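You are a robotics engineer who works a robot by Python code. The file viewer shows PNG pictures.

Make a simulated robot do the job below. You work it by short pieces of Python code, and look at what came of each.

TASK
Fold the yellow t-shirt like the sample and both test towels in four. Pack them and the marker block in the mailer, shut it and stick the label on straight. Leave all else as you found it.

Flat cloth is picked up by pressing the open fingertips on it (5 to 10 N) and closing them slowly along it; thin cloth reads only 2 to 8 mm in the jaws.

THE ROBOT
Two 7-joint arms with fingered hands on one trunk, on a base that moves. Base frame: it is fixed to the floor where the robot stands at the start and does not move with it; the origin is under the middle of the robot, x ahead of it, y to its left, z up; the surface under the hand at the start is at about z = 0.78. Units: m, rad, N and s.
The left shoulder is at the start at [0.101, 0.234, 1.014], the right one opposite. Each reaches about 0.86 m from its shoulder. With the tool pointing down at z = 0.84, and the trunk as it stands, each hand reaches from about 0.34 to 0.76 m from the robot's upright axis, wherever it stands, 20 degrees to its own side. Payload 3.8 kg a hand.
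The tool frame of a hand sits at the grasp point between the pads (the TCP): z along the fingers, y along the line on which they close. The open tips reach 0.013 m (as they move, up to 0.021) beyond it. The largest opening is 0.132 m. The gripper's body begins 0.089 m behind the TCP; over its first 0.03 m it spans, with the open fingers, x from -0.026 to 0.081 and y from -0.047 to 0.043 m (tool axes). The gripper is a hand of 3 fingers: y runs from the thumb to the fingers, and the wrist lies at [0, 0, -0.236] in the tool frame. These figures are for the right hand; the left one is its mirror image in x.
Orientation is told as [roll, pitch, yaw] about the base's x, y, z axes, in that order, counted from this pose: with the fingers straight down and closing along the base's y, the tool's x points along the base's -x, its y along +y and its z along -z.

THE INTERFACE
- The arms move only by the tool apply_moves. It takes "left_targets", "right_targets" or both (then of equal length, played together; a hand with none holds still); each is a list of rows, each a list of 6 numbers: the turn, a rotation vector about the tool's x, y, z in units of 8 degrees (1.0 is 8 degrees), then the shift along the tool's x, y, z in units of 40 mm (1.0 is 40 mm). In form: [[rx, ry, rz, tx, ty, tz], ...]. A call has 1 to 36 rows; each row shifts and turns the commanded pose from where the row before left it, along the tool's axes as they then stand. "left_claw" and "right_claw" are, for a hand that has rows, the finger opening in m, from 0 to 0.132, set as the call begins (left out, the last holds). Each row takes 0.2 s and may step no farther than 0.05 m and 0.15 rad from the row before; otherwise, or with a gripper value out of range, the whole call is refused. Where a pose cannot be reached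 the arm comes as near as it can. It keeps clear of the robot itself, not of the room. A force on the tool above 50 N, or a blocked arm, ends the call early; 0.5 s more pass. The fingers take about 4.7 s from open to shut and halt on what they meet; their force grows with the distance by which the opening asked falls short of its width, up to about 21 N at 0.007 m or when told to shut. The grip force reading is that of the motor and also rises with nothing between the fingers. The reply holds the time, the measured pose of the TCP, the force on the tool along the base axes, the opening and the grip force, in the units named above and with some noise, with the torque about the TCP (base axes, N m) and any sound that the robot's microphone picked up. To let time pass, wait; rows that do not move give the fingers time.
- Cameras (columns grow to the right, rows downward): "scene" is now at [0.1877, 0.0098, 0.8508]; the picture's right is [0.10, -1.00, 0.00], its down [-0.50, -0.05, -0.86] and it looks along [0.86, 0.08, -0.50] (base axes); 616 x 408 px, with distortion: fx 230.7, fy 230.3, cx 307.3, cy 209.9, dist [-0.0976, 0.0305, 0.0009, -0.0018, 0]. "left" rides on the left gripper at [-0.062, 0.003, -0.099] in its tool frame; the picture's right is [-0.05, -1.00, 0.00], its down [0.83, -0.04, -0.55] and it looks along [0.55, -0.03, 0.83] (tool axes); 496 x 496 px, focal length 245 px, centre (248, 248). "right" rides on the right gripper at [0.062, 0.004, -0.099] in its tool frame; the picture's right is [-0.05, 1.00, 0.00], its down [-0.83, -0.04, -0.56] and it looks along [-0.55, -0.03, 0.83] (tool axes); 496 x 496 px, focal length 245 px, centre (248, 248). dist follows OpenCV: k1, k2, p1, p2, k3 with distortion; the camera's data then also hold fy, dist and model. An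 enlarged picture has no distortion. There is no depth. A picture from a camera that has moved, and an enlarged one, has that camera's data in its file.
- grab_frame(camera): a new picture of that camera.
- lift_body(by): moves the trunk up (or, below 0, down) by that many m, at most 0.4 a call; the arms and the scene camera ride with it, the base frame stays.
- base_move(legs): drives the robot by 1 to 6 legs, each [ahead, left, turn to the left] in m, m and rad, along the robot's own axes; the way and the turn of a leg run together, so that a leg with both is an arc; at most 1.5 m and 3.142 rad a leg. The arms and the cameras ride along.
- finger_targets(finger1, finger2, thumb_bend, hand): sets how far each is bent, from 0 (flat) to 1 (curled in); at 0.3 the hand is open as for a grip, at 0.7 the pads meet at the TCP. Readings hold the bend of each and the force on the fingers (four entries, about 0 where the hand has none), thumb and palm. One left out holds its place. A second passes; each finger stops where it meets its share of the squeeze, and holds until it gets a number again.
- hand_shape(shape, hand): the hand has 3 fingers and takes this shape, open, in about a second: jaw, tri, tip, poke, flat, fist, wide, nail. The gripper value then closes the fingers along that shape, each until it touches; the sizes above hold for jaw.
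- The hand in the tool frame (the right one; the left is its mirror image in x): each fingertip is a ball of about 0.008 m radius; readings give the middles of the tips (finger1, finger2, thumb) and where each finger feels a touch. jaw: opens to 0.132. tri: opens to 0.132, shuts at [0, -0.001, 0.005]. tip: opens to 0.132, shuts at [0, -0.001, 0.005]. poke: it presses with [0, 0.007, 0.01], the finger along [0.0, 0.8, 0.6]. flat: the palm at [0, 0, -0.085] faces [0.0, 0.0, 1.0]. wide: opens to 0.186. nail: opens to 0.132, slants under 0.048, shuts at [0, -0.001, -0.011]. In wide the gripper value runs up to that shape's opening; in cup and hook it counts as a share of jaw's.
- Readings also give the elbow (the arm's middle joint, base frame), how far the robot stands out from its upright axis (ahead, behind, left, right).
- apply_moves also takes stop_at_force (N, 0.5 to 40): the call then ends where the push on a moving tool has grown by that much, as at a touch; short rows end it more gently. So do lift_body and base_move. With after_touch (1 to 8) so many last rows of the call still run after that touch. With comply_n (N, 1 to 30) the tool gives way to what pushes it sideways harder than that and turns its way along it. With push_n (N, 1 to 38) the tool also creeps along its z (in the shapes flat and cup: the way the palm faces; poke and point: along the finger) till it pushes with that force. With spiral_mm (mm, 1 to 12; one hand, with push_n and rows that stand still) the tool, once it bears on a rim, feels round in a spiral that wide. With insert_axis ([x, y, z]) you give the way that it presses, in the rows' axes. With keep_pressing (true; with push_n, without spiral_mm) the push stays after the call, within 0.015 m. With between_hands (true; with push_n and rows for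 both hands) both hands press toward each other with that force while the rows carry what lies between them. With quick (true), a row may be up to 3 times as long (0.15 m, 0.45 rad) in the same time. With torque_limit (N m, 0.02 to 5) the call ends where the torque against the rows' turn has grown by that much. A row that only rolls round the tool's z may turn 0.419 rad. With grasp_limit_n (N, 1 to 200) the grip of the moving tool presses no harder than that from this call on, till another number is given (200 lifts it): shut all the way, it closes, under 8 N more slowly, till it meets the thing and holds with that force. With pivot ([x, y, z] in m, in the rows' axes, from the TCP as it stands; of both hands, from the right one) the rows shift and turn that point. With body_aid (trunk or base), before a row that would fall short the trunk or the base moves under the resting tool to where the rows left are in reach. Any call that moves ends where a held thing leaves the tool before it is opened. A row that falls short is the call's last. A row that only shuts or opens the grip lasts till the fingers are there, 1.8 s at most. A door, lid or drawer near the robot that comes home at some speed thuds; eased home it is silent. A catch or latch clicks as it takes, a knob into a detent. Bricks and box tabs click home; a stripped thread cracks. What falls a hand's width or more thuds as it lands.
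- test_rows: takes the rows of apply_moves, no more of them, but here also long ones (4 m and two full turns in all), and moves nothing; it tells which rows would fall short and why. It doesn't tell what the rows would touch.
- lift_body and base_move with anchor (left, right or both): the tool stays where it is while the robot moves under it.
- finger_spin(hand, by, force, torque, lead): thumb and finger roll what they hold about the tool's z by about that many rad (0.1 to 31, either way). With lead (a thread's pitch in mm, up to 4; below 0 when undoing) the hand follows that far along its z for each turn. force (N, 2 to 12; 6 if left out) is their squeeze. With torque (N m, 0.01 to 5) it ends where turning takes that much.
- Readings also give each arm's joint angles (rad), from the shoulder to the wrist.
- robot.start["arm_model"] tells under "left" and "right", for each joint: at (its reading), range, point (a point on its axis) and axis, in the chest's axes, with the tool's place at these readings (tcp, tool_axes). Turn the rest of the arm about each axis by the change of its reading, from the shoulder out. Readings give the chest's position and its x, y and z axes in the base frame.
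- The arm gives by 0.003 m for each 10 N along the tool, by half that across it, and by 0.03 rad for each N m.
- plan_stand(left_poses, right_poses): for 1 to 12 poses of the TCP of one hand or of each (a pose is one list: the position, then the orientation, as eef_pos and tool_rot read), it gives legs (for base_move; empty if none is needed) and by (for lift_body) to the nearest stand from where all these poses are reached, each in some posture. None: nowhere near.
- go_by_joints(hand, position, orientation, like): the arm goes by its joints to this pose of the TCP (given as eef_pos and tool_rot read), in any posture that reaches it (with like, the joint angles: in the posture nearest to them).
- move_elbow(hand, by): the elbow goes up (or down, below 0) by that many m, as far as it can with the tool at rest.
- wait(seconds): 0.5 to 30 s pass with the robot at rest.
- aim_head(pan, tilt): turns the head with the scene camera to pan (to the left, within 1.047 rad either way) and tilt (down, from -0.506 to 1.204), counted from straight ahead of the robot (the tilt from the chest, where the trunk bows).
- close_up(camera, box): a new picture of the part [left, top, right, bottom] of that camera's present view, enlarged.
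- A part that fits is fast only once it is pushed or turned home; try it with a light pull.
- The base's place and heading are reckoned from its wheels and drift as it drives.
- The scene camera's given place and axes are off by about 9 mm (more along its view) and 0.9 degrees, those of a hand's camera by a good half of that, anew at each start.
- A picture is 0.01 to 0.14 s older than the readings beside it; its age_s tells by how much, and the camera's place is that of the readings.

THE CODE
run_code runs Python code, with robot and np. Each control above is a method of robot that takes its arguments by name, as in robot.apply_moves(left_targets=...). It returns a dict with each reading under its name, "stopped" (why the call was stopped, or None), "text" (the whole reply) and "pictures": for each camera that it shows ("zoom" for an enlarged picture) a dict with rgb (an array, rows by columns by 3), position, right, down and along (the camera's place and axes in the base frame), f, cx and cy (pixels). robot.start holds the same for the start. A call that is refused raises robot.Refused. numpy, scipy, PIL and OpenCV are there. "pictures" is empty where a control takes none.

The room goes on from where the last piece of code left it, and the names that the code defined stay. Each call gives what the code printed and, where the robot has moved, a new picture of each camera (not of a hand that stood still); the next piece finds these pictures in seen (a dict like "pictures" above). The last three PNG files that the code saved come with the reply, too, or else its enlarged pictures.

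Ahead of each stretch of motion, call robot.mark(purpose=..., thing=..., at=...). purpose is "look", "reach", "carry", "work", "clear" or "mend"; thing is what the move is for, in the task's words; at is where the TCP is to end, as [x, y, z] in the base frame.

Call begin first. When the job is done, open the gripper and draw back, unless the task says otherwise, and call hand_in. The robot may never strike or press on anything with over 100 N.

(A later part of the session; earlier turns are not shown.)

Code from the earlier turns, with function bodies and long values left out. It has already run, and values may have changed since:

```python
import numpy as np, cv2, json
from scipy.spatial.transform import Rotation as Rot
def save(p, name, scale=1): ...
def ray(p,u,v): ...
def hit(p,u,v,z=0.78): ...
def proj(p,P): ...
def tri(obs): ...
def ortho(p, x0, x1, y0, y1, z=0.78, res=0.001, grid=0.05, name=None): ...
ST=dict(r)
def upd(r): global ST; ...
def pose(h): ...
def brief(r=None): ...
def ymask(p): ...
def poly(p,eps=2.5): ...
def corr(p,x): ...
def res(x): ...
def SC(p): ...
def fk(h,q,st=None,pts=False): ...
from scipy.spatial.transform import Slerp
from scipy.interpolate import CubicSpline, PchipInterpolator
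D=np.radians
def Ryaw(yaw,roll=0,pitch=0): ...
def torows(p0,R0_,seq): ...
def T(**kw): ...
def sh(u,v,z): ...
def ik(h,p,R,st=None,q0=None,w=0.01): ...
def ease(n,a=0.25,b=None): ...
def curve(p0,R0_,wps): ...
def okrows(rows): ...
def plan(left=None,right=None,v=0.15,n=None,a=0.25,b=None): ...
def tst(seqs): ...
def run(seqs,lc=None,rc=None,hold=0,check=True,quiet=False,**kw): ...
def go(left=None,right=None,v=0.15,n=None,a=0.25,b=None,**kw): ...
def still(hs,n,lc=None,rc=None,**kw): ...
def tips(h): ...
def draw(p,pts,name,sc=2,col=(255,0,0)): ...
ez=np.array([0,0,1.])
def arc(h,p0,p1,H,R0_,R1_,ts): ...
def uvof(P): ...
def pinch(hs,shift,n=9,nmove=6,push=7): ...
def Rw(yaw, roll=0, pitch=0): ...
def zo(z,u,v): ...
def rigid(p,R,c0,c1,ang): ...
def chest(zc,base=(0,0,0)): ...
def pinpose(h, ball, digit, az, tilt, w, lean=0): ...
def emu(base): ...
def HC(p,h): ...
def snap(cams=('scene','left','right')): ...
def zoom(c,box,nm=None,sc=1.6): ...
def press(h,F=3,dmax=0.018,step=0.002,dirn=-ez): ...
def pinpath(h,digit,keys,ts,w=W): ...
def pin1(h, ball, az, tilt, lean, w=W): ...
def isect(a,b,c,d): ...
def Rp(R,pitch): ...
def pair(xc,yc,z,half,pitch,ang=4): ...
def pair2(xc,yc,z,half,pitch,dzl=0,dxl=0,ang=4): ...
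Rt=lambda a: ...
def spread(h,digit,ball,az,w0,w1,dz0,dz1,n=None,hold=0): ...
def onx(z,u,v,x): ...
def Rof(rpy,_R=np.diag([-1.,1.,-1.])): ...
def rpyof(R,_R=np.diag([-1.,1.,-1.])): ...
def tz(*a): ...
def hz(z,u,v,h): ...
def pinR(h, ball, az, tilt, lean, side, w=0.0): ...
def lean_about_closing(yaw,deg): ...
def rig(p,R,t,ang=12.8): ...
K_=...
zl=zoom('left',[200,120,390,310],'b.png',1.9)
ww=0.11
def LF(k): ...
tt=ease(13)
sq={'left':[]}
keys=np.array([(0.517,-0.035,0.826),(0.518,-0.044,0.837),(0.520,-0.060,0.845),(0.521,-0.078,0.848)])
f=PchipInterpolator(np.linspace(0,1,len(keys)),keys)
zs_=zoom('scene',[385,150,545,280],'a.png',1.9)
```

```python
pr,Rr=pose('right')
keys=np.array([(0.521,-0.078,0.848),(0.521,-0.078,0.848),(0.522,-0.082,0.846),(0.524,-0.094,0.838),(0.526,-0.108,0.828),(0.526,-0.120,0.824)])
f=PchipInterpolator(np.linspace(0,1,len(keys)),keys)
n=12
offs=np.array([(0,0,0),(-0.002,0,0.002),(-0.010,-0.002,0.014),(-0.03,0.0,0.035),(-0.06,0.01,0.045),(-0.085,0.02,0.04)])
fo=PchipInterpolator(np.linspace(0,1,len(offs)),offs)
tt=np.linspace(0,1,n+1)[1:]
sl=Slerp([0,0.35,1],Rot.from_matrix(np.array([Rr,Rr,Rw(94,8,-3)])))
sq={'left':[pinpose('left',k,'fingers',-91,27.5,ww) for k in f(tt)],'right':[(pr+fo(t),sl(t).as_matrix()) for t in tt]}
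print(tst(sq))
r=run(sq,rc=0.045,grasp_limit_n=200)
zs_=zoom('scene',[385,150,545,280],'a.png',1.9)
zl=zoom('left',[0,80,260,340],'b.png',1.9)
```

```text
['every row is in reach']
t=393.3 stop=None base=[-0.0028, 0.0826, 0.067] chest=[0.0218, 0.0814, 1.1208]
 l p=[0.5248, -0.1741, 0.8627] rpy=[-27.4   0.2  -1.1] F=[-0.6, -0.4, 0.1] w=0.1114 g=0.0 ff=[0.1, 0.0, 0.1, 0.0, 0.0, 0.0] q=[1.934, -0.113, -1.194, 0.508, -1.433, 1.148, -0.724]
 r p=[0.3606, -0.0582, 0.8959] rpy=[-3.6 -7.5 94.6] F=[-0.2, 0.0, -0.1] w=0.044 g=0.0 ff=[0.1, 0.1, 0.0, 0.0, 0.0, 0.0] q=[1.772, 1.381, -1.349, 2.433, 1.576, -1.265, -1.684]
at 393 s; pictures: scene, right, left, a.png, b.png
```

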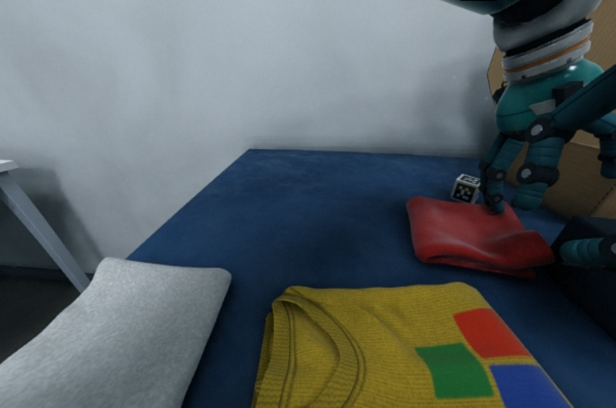

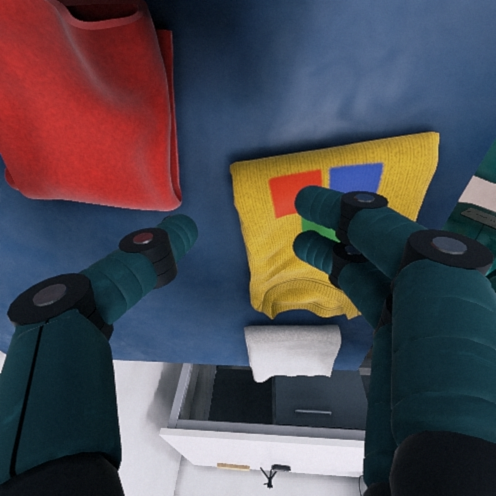

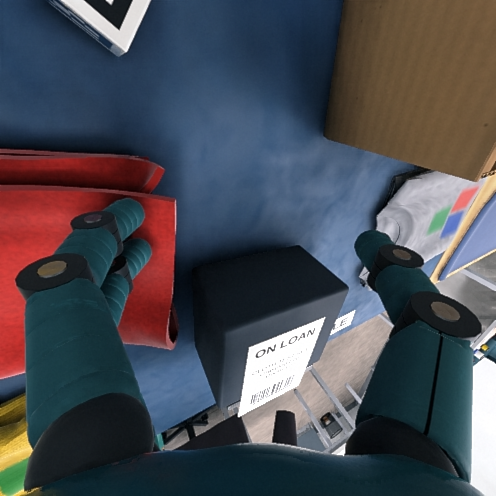

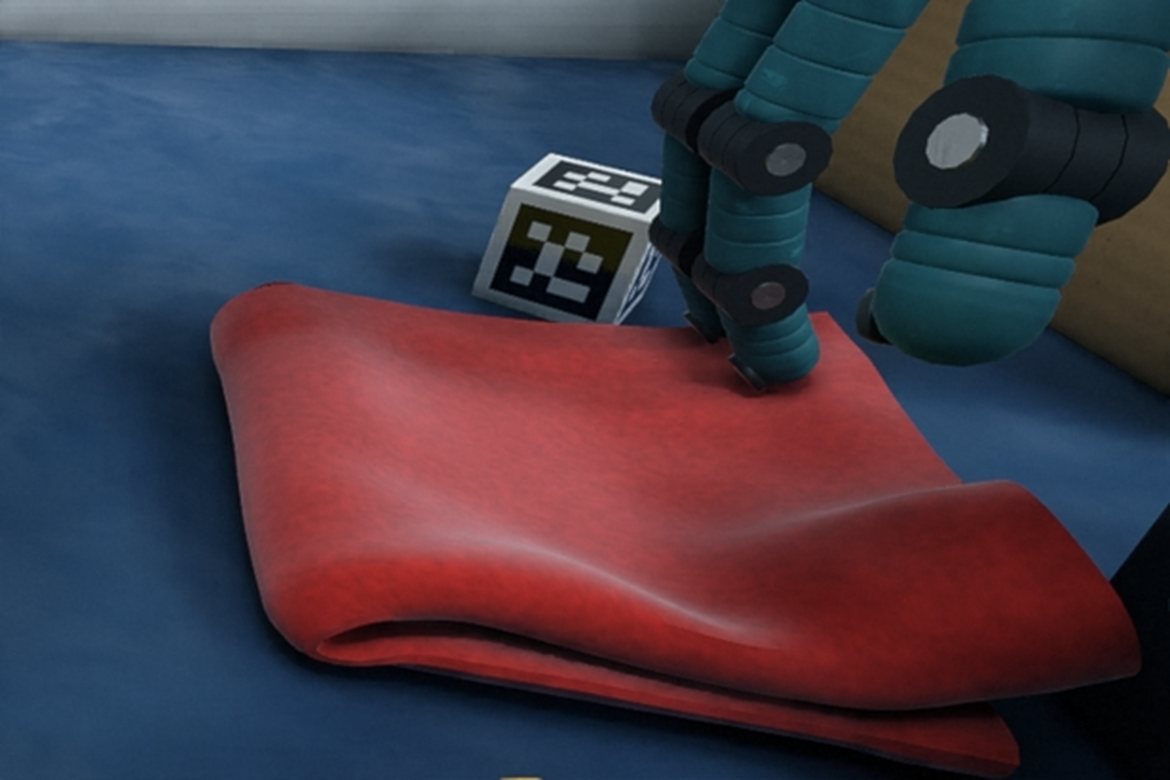

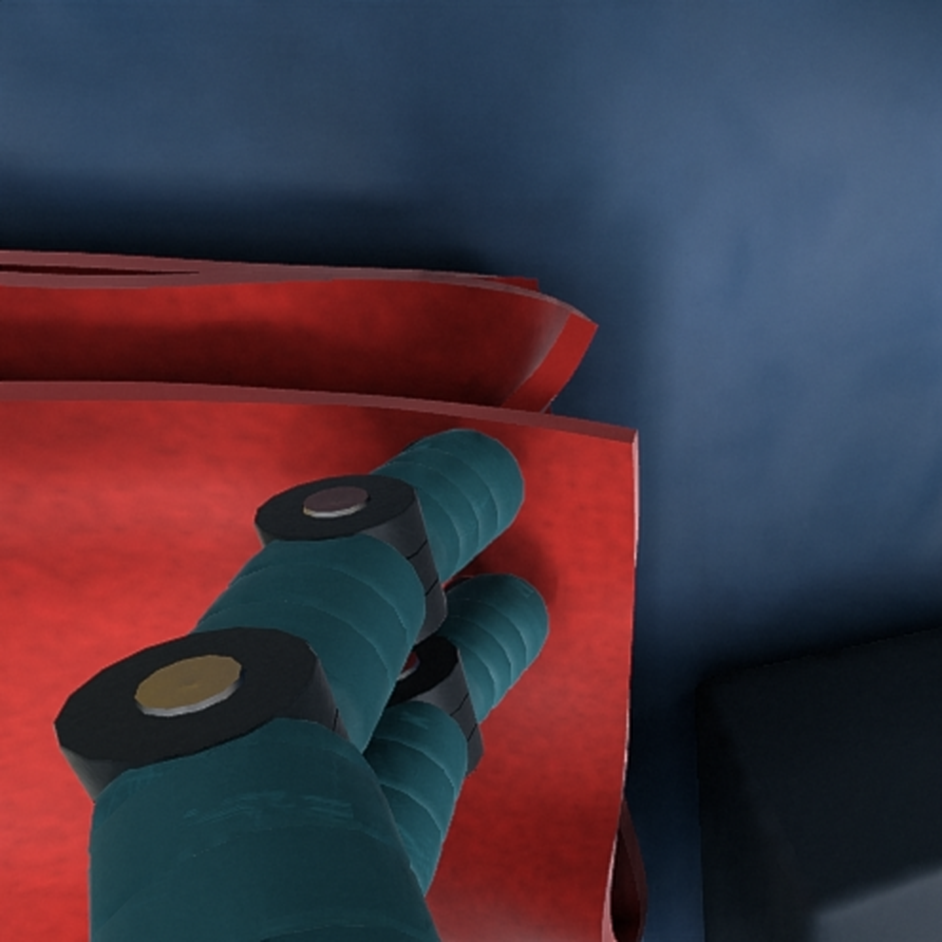

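```python
pl,Rl=pose('left')
robot.mark(purpose='clear',thing='red test towel',at=[0.51,-0.02,0.90])
r=go(left=[(pl+np.array([0,0.015,0.025]),Rl),(np.array([0.515,-0.08,0.905]),None),(np.array([0.505,-0.01,0.905]),Rw(15,-12,0))],n=9,lc=0.06)
zs_=zoom('scene',[385,150,565,290],'a.png',1.9)
P=snap()
oo=[ortho(P[c],0.38,0.66,-0.20,0.08,z=0.795,res=0.0005,grid=0.05) for c in('left','right')]
save(np.hstack(oo),'b.png',1.0)
```

```text
t=395.6 stop=None base=[-0.0028, 0.0826, 0.067] chest=[0.0218, 0.0814, 1.1208]
 l p=[0.5057, -0.0092, 0.9042] rpy=[-12.    2.9  14.5] F=[-0.6, -0.2, 0.6] w=0.0602 g=0.0 ff=[0.0, 0.0, 0.0, 0.0, 0.0, 0.0] q=[1.944, 0.408, -1.307, 1.286, -1.477, 1.358, -0.099]
 r p=[0.3609, -0.0581, 0.896] rpy=[-3.6 -7.5 94.6] F=[-0.3, -0.1, 0.0] w=0.044 g=0.0 ff=[0.0, 0.0, 0.0, 0.0, 0.0, 0.1] q=[1.772, 1.382, -1.347, 2.433, 1.578, -1.265, -1.686]
at 396 s; pictures: scene, left, a.png, b.png
```

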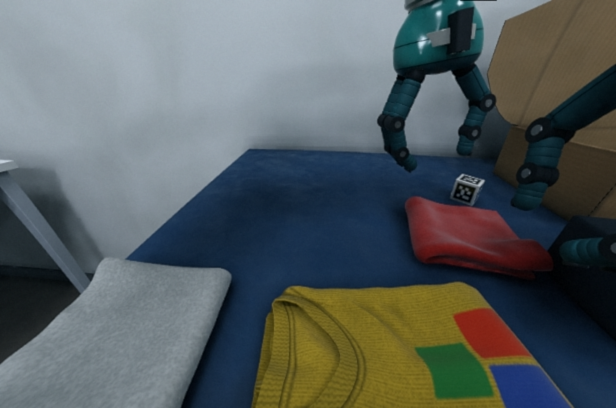

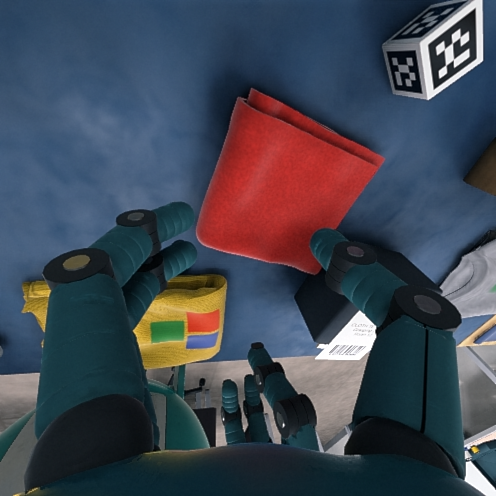

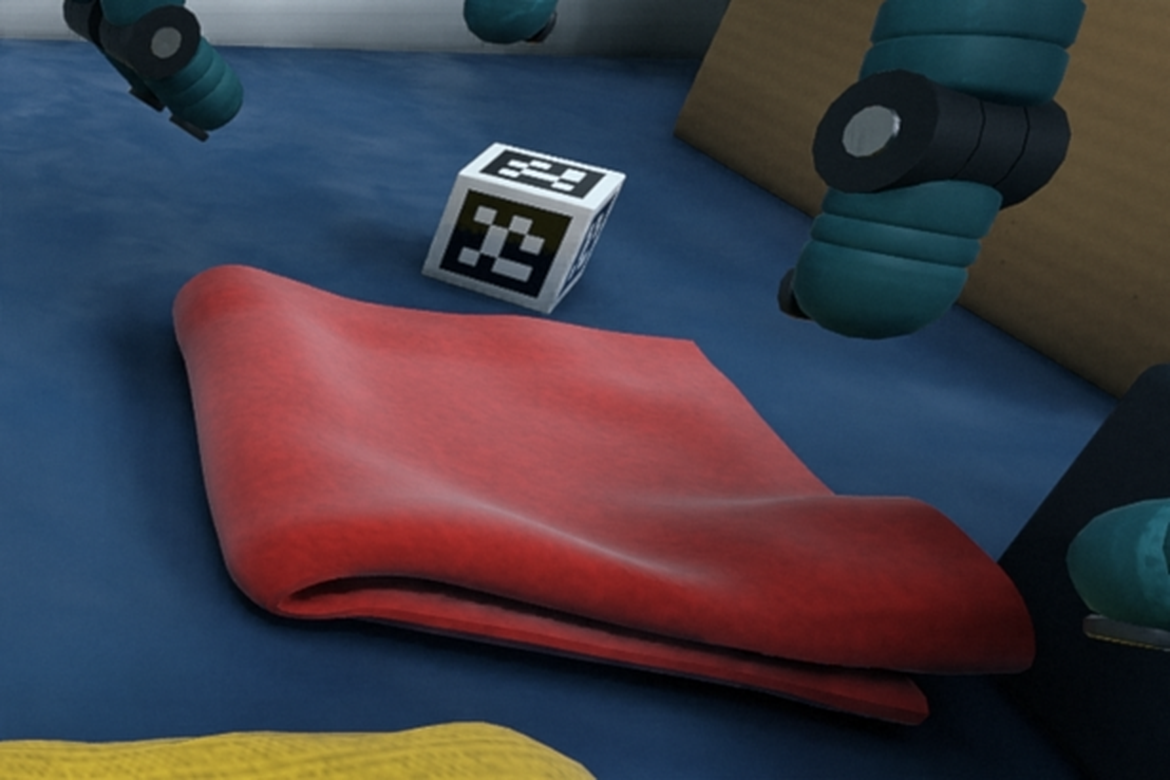

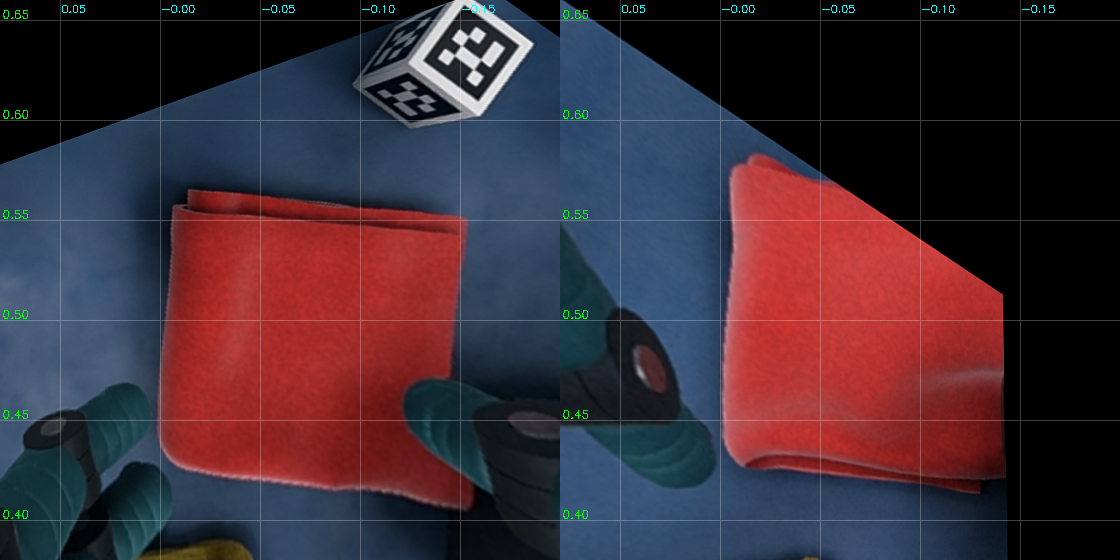

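```python
oo=[ortho(P[c],0.16,0.42,-0.12,0.18,z=0.798,res=0.0005,grid=0.05) for c in('right','scene')]
save(np.hstack(oo),'b.png',1.0)
zl=zoom('left',[0,240,240,400],'a.png',1.8)
```

```text
at 396 s; pictures: b.png, a.png
```

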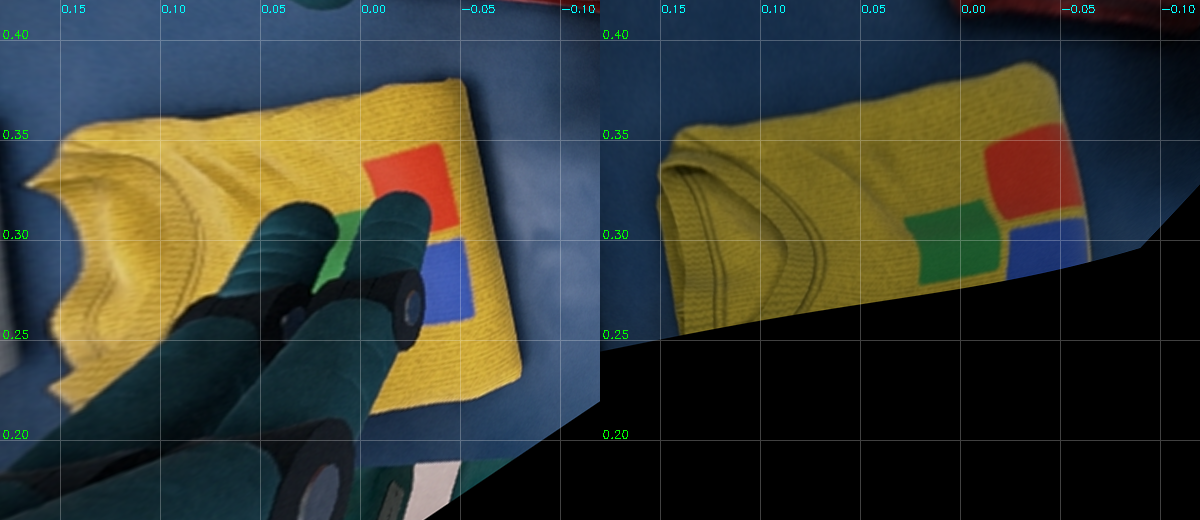

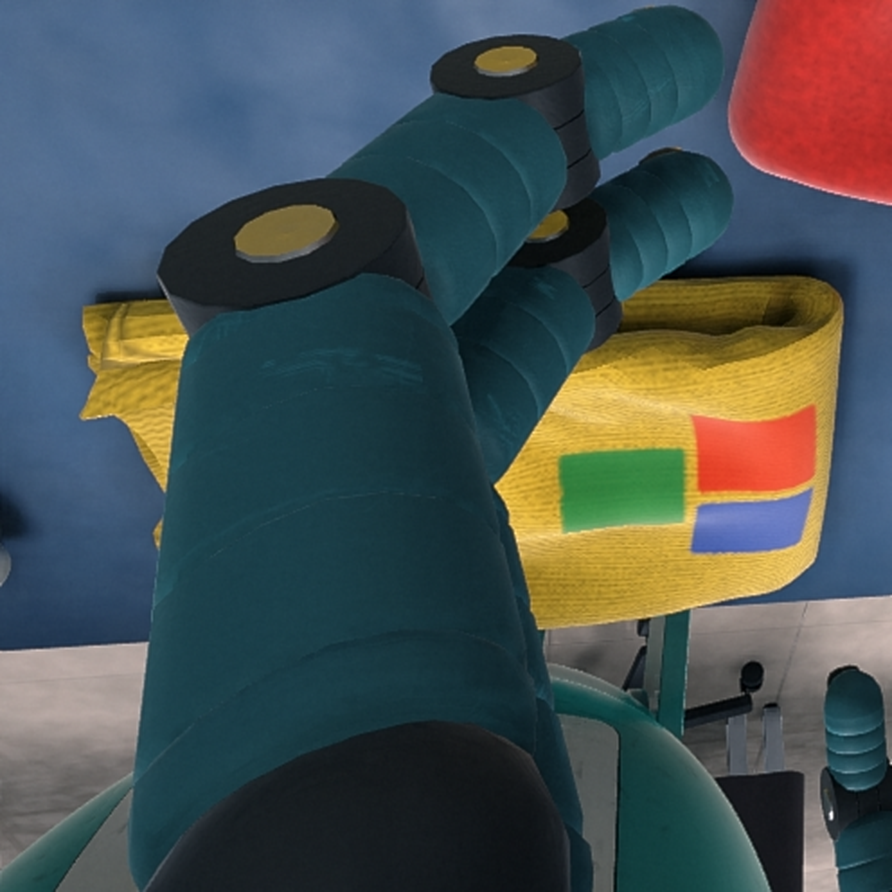

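```python
Rs=Ryaw(97)
SL=np.array([0.288,0.092,0.815]);SR=np.array([0.302,-0.032,0.812])
sq=plan(left=[(np.array([0.42,0.085,0.885]),None),(SL+np.array([0.015,0,0.035]),Rs),(SL,Rs)],right=[(SR+np.array([0.02,-0.01,0.04]),Rs),(SR,Rs)],n=14)
print(tst(sq))
print(T(left=[sq['left'][i] for i in (4,8,13)]+[(SL+[0.03,0,0.05],Rs),(SL+[0.12,0.02,0.135],Rs)],right=[sq['right'][i] for i in (4,8,13)]+[(SR+[0.03,0,0.05],Rs),(SR+[0.12,0.02,0.135],Rs)]).split('\n')[0])
BASE2=(0.0328,-0.448,0.067)
E=emu(BASE2)
def TE(h,seq): 
    st=None
    out=[]
    for pr_ in seq:
        p_,R_=E(pr_);q,e,a,_=ik(h,p_,R_,q0=st);st=q;out.append((round(e,3),round(a,2),q.round(2).tolist()))
    return out
for o in TE('left',[(np.array([0.5,-0.38,0.95]),Ryaw(94)),(np.array([0.678,-0.365,0.95]),Ryaw(94)),(np.array([0.678,-0.365,0.82]),Ryaw(94)),(np.array([0.49,-0.075,0.81]),Ryaw(90)),(np.array([0.38,0.1,0.9]),Ryaw(90)),(np.array([0.285,0.262,0.81]),Ryaw(92))]): print(o)
for o in TE('right',[(np.array([0.688,-0.49,0.95]),Ryaw(94)),(np.array([0.688,-0.49,0.82]),Ryaw(94))]): print(o)
```

```text
['every row is in reach']
every row is in reach
(np.float64(0.0), np.float64(0.0), [2.06, 0.82, -1.43, 1.72, -1.35, 1.49, 1.34])
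(np.float64(0.0), np.float64(0.0), [2.07, 0.38, -1.45, 0.55, -1.37, 1.6, 0.6])
(np.float64(0.0), np.float64(0.0), [1.88, 0.3, -1.5, 0.5, -1.42, 1.41, 0.58])
(np.float64(0.0), np.float64(0.0), [1.68, 1.44, -1.59, 1.79, -1.51, 1.17, 0.64])
(np.float64(0.0), np.float64(0.0), [1.7, 1.98, -1.59, 1.82, -1.32, 1.27, 0.1])
(np.float64(0.0), np.float64(0.0), [1.48, 1.98, -1.9, 1.37, -0.99, 0.95, -0.54])
(np.float64(0.0), np.float64(0.0), [2.01, 0.52, -1.35, 0.71, 1.68, -1.62, -2.52])
(np.float64(0.0), np.float64(0.0), [1.82, 0.45, -1.4, 0.68, 1.62, -1.43, -2.53])
at 396 s; pictures: scene
```

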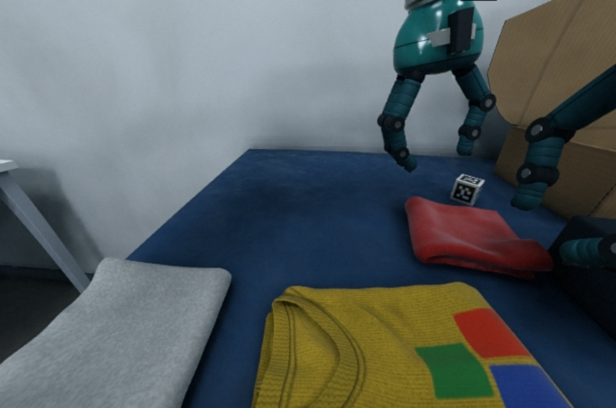

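```python
robot.mark(purpose='reach',thing='yellow t-shirt',at=list(map(float,SR)))
r=run(sq,lc=0.058,rc=0.058)
P=snap()
oo=[ortho(P[c],0.16,0.42,-0.12,0.18,z=0.798,res=0.0005,grid=0.05) for c in('left','right')]
save(np.hstack(oo),'b.png',1.0)
```

```text
t=399.4 stop=None base=[-0.0028, 0.0826, 0.067] chest=[0.0224, 0.0816, 1.1194]
 l p=[0.2874, 0.091, 0.8165] rpy=[ 0.3 -0.1 97. ] F=[-0.3, -0.4, 0.5] w=0.0575 g=0.0 ff=[0.0, 0.0, 0.0, 0.1, 0.0, 0.0] q=[1.82, 0.572, -1.492, 2.187, -1.742, 1.415, 2.072]
 r p=[0.3018, -0.0312, 0.8119] rpy=[ 0.4 -0.3 97. ] F=[-0.3, -0.1, 0.1] w=0.0574 g=0.0 ff=[0.0, 0.0, 0.1, 0.1, 0.0, 0.1] q=[1.686, 1.072, -1.515, 2.473, 1.316, -1.356, -1.393]
at 399 s; pictures: scene, right, left, b.png
```

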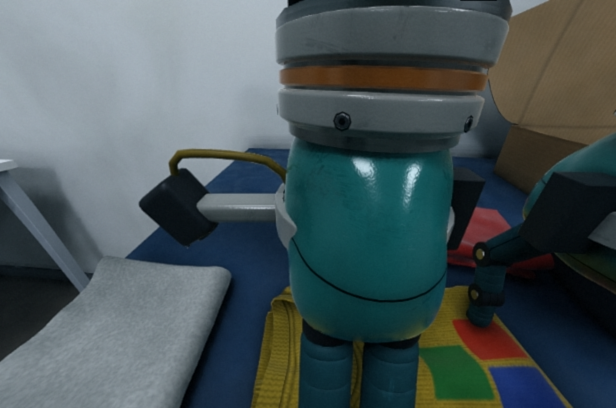

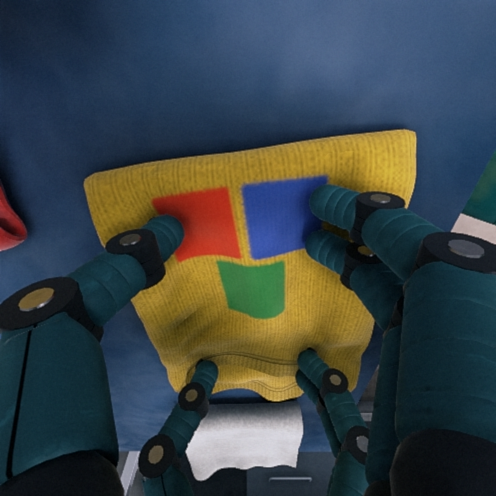

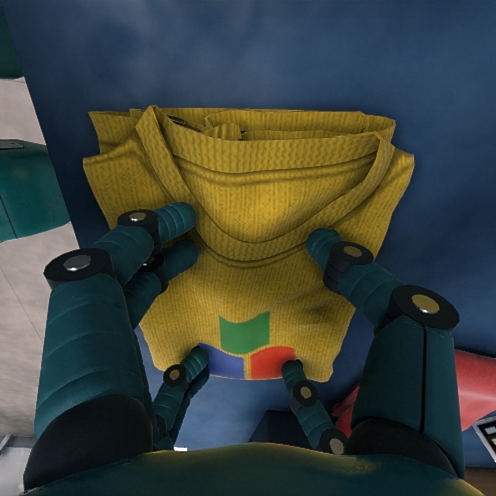

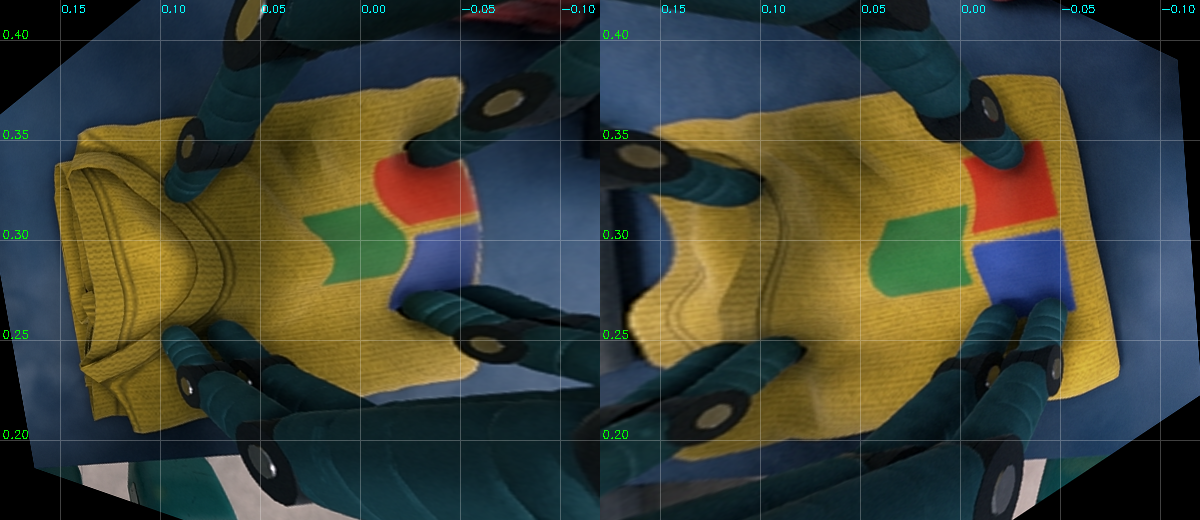

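```python
r=still(['left','right'],6,push_n=7)
sq={h:[pose(h)]*13 for h in('left','right')}
r=run(sq,lc=0,rc=0,push_n=7,check=False)
for h in('left','right'): print(h,ST[h+'_fingertips'])
zl=zoom('left',[90,60,410,380],'a.png',1.8)
```

```text
t=401.1 stop=None base=[-0.0028, 0.0826, 0.067] chest=[0.0223, 0.0816, 1.1194]
 l p=[0.2873, 0.0907, 0.8068] rpy=[ 0.4 -0.1 97. ] F=[-0.3, 0.0, 2.9] w=0.0575 g=0.0 ff=[0.0, 0.0, 0.1, 0.1, 0.0, 0.0] q=[1.803, 0.565, -1.51, 2.176, -1.768, 1.408, 2.066]
 r p=[0.3017, -0.0314, 0.802] rpy=[ 0.4 -0.3 97. ] F=[0.1, -0.8, 3.7] w=0.058 g=0.1 ff=[0.0, 0.0, 0.0, 0.1, 0.0, 0.0] q=[1.663, 1.063, -1.531, 2.459, 1.285, -1.349, -1.396]
t=406.8 stop=None base=[-0.0028, 0.0826, 0.067] chest=[0.0219, 0.0817, 1.1194]
 l p=[0.287, 0.0909, 0.8055] rpy=[ 0.2  0.  97. ] F=[-0.2, -1.6, 7.2] w=0.0125 g=21.4 ff=[0.0, 0.0, 0.0, 0.0, 0.0, 0.0] q=[1.799, 0.565, -1.511, 2.18, -1.777, 1.407, 2.07]
 r p=[0.3008, -0.0311, 0.8006] rpy=[ 0.3 -0.4 97. ] F=[-0.8, 0.9, 7.1] w=0.0085 g=20.8 ff=[0.0, 0.0, 0.0, 0.1, 0.0, 0.0] q=[1.66, 1.061, -1.531, 2.461, 1.276, -1.347, -1.393]
left [[-0.0119, 0.0075, 0.0056], [0.012, 0.0085, 0.0033], [0.0001, -0.018, 0.0027]]
right [[0.013, 0.0061, 0.0051], [-0.0117, 0.0071, 0.0047], [-0.0001, -0.0171, 0.0029]]
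at 407 s; pictures: scene, right, left, a.png
```

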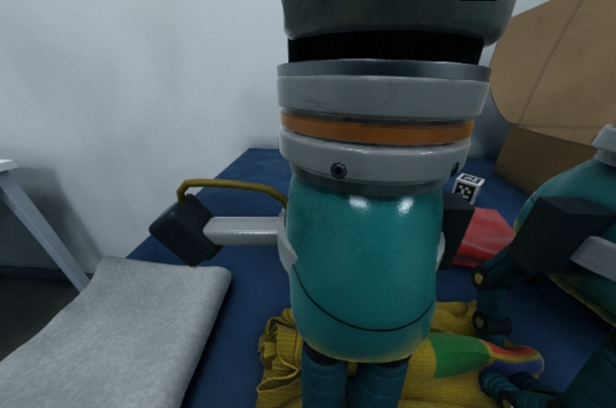

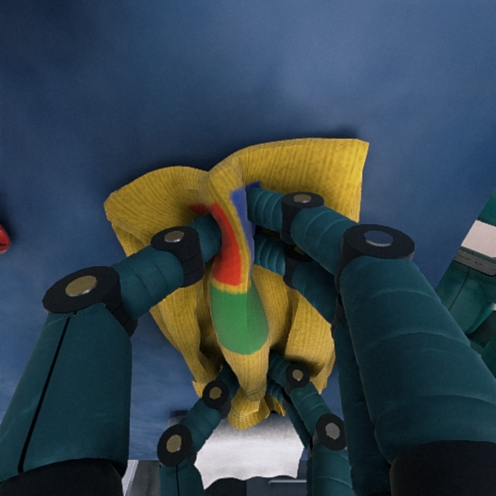

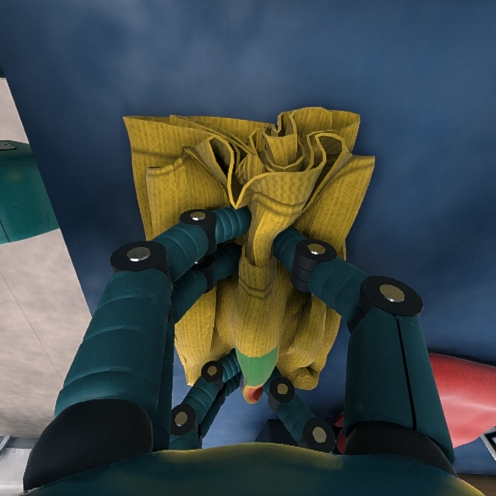

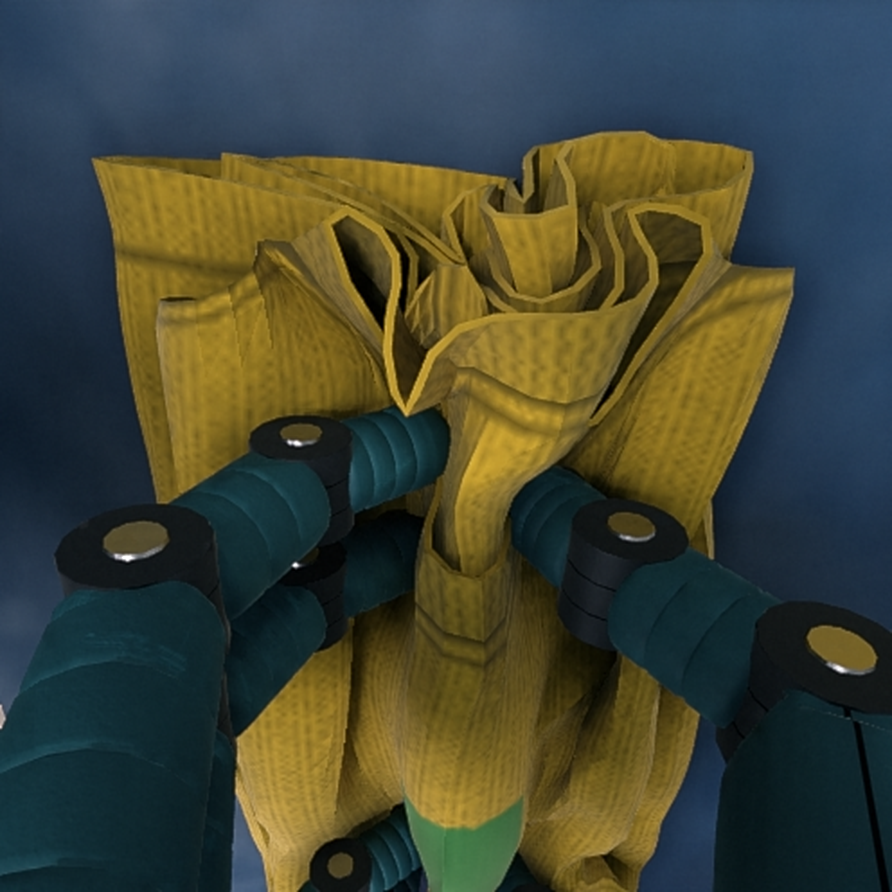

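```python
pl,Rl=pose('left');pr,Rr=pose('right')
robot.mark(purpose='carry',thing='yellow t-shirt',at=[0.688,-0.49,0.82])
d_=np.array([0.022,0.002,0.055])
r=go(left=[(pl+ez*0.02,Rl),(pl+d_,Rl)],right=[(pr+ez*0.02,Rr),(pr+d_,Rr)],n=8)
zl=zoom('left',[90,60,410,380],'a.png',1.8)
```

```text
t=408.9 stop=None base=[-0.0028, 0.0826, 0.067] chest=[0.0225, 0.0816, 1.1193]
 l p=[0.309, 0.093, 0.8587] rpy=[ 0.4 -0.1 97. ] F=[-0.3, -1.0, 0.2] w=0.0122 g=21.1 ff=[0.0, 0.1, 0.0, 0.0, 0.0, 0.1] q=[1.878, 0.625, -1.403, 2.159, -1.621, 1.461, 1.991]
 r p=[0.3235, -0.0291, 0.8541] rpy=[ 0.4 -0.3 96.9] F=[-0.5, 0.7, -0.2] w=0.0083 g=21.2 ff=[0.1, 0.0, 0.1, 0.0, 0.0, 0.1] q=[1.77, 1.119, -1.431, 2.433, 1.485, -1.384, -1.48]
at 409 s; pictures: scene, right, left, a.png
```

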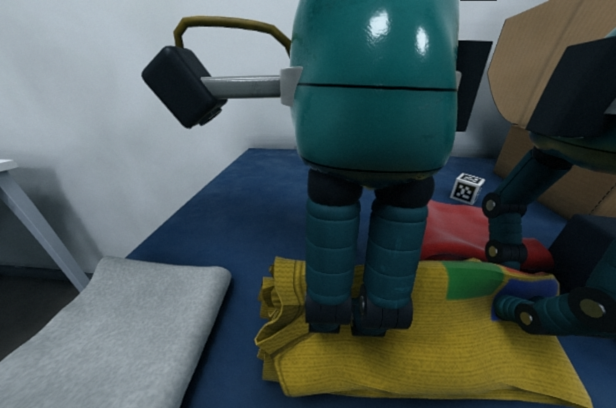

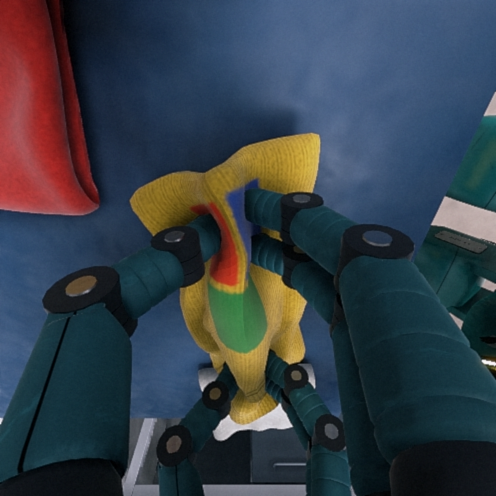

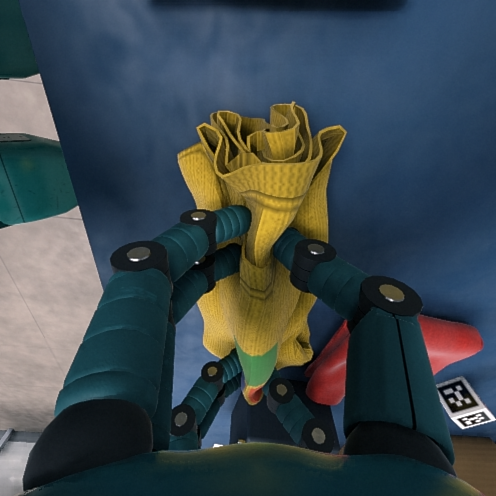

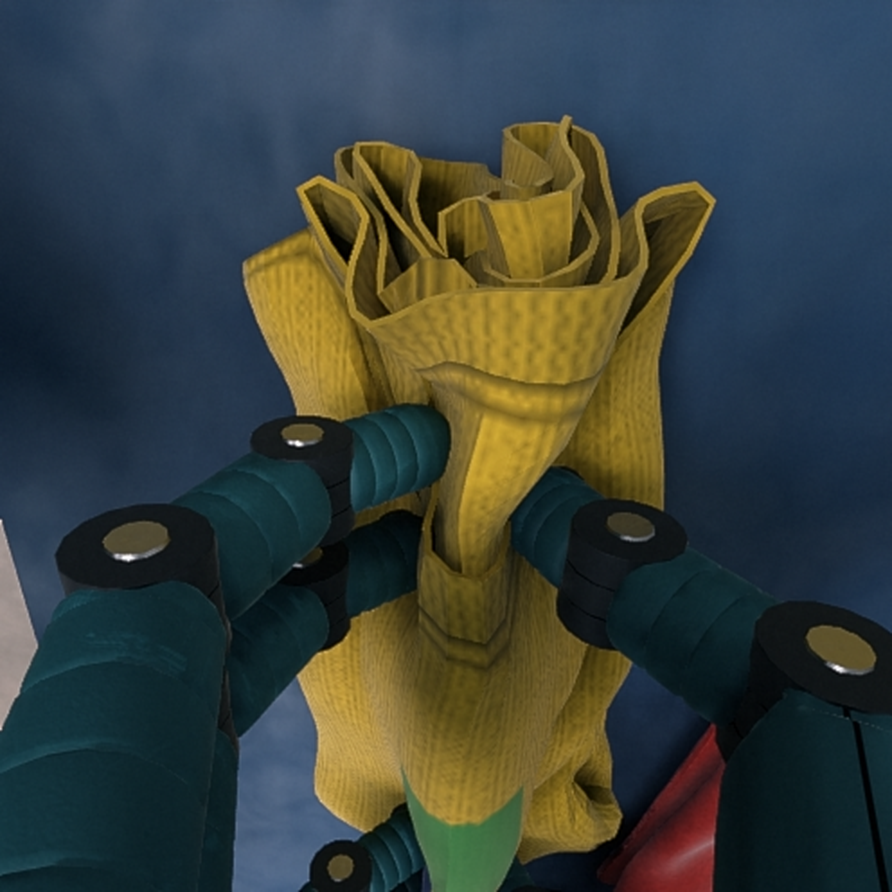

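```python
pl,Rl=pose('left');pr,Rr=pose('right')
c_=(pl+pr)/2
def both(c,ang,pl=pl,pr=pr,Rl=Rl,Rr=Rr,c_=c_):
    Q=Rot.from_rotvec(ez*D(ang)).as_matrix();c=np.array(c,float)
    return (c+Q@(pl-c_),Q@Rl),(c+Q@(pr-c_),Q@Rr)
a_=both((0.36,0.06,0.91),-1);b_=both((0.425,0.11,0.965),-2.7)
r=go(left=[a_[0],b_[0]],right=[a_[1],b_[1]],n=10)
print([l for l in r['text'].split('\n') if 'stand' in l or 'out' in l])
zl=zoom('left',[0,250,246,496],'a.png',1.8)
```

```text
t=411.6 stop=None base=[-0.0028, 0.0826, 0.067] chest=[0.022, 0.0817, 1.1203]
 l p=[0.4209, 0.1718, 0.9678] rpy=[ 0.2 -0.1 94.8] F=[-0.4, -0.7, 0.1] w=0.0122 g=21.2 ff=[0.1, 0.0, 0.1, 0.0, 0.0, 0.1] q=[1.976, 0.909, -1.257, 1.918, -1.372, 1.6, 1.466]
 r p=[0.4289, 0.0487, 0.9628] rpy=[ 0.3  0.  94.5] F=[-0.2, 0.5, -0.3] w=0.0081 g=21.2 ff=[0.0, 0.0, 0.1, 0.0, 0.0, 0.0] q=[2.009, 0.916, -1.314, 1.922, 1.784, -1.553, -1.702]
["left joints allow a turn about the tool's z of: [4.363, -1.571]", "right joints allow a turn about the tool's z of: [5.411, -1.222]", 'stands out: [0.49, 0.28, 0.41, 0.41]']
at 412 s; pictures: scene, right, left, a.png
```

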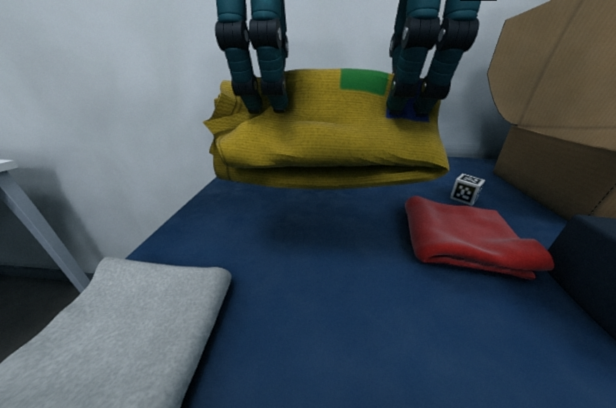

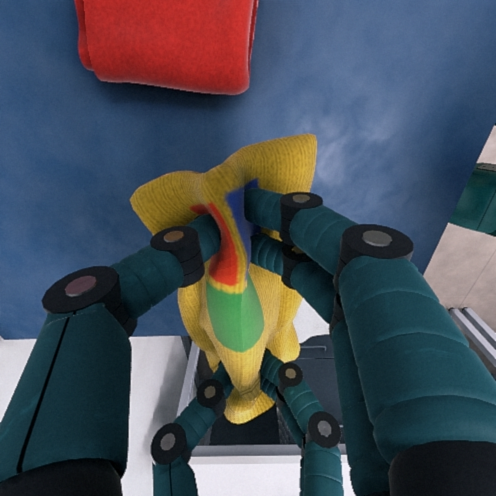

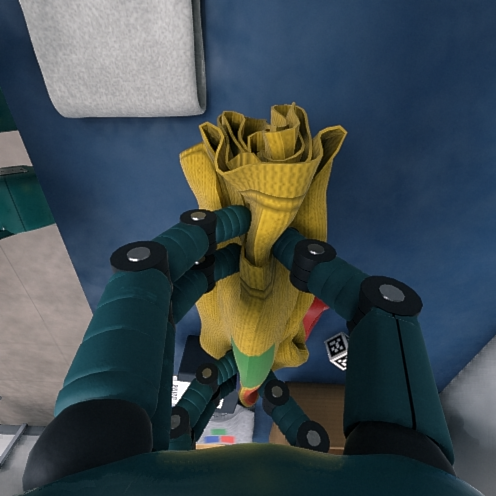

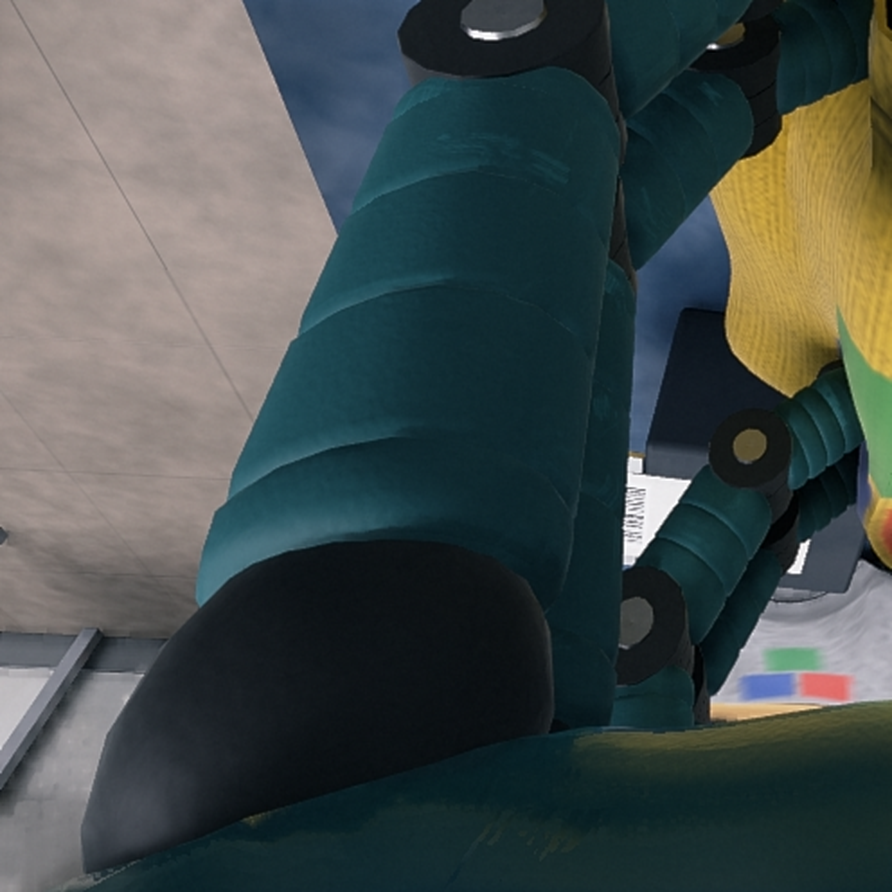

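```python
r=upd(robot.base_move(legs=[[0,-0.532,0]]));brief(r)
print([l for l in r['text'].split('\n') if ':' not in l or l.split(':')[0] not in r])
P=snap()
save(P['scene'],'a.png',1.8)
```

```text
t=422.8 stop=stopped in leg 1: the robot was blocked (the scanner: something stands in the base's way); the commanded pose is now the measured one base=[0.0282, -0.4187, 0.06] chest=[0.0531, -0.4171, 1.1205]
 l p=[0.4524, -0.3308, 0.9674] rpy=[ 0.2 -0.1 93.7] F=[-0.3, -0.9, 0.0] w=0.0123 g=20.9 ff=[0.1, 0.1, 0.1, 0.1, 0.1, 0.0] q=[1.976, 0.908, -1.257, 1.92, -1.374, 1.6, 1.461]
 r p=[0.4594, -0.4536, 0.9627] rpy=[ 0.2  0.  94. ] F=[-0.1, 0.4, -0.3] w=0.0081 g=21.1 ff=[0.0, 0.0, 0.0, 0.0, 0.0, 0.0] q=[2.009, 0.916, -1.314, 1.925, 1.782, -1.553, -1.702]
[]
at 423 s; pictures: scene, right, left, a.png
```

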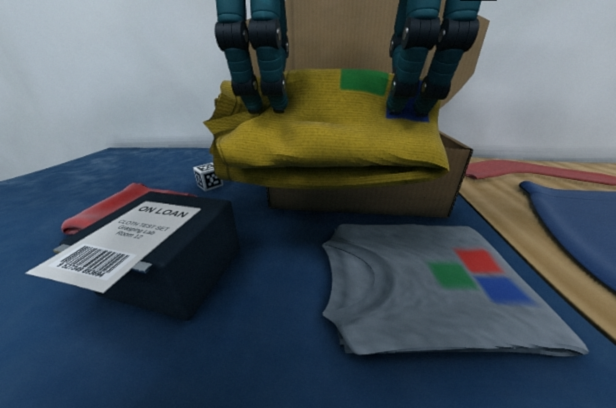

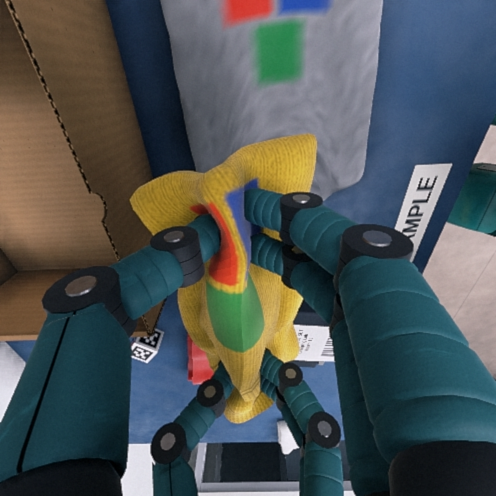

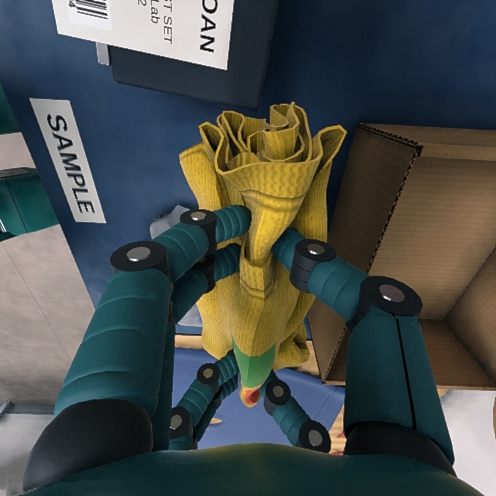

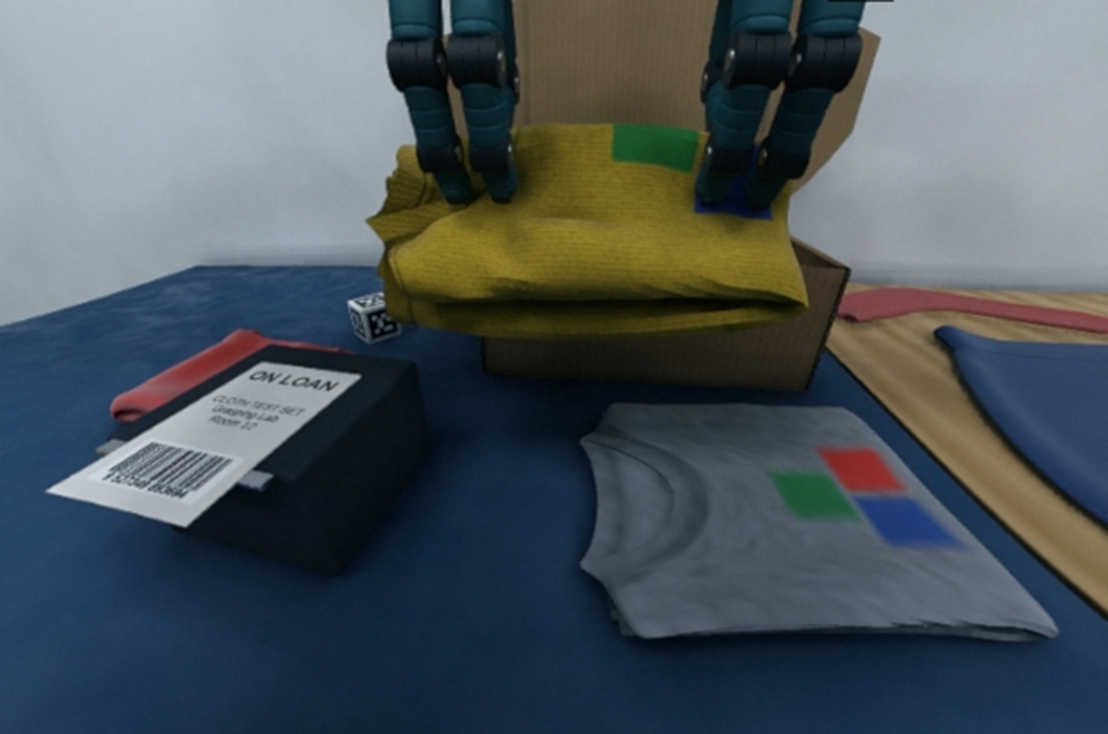

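```python
zl=zoom('left',[226,110,496,400],'a.png',1.9)
zr=zoom('right',[0,0,250,380],'b.png',1.9)
zs_=zoom('scene',[250,110,490,230],'c.png',1.8)
print(zl['rgb'].shape,zr['rgb'].shape,zs_['rgb'].shape)
```

```text
(496, 496, 3) (496, 496, 3) (411, 616, 3)
at 423 s; pictures: a.png, b.png, c.png
```

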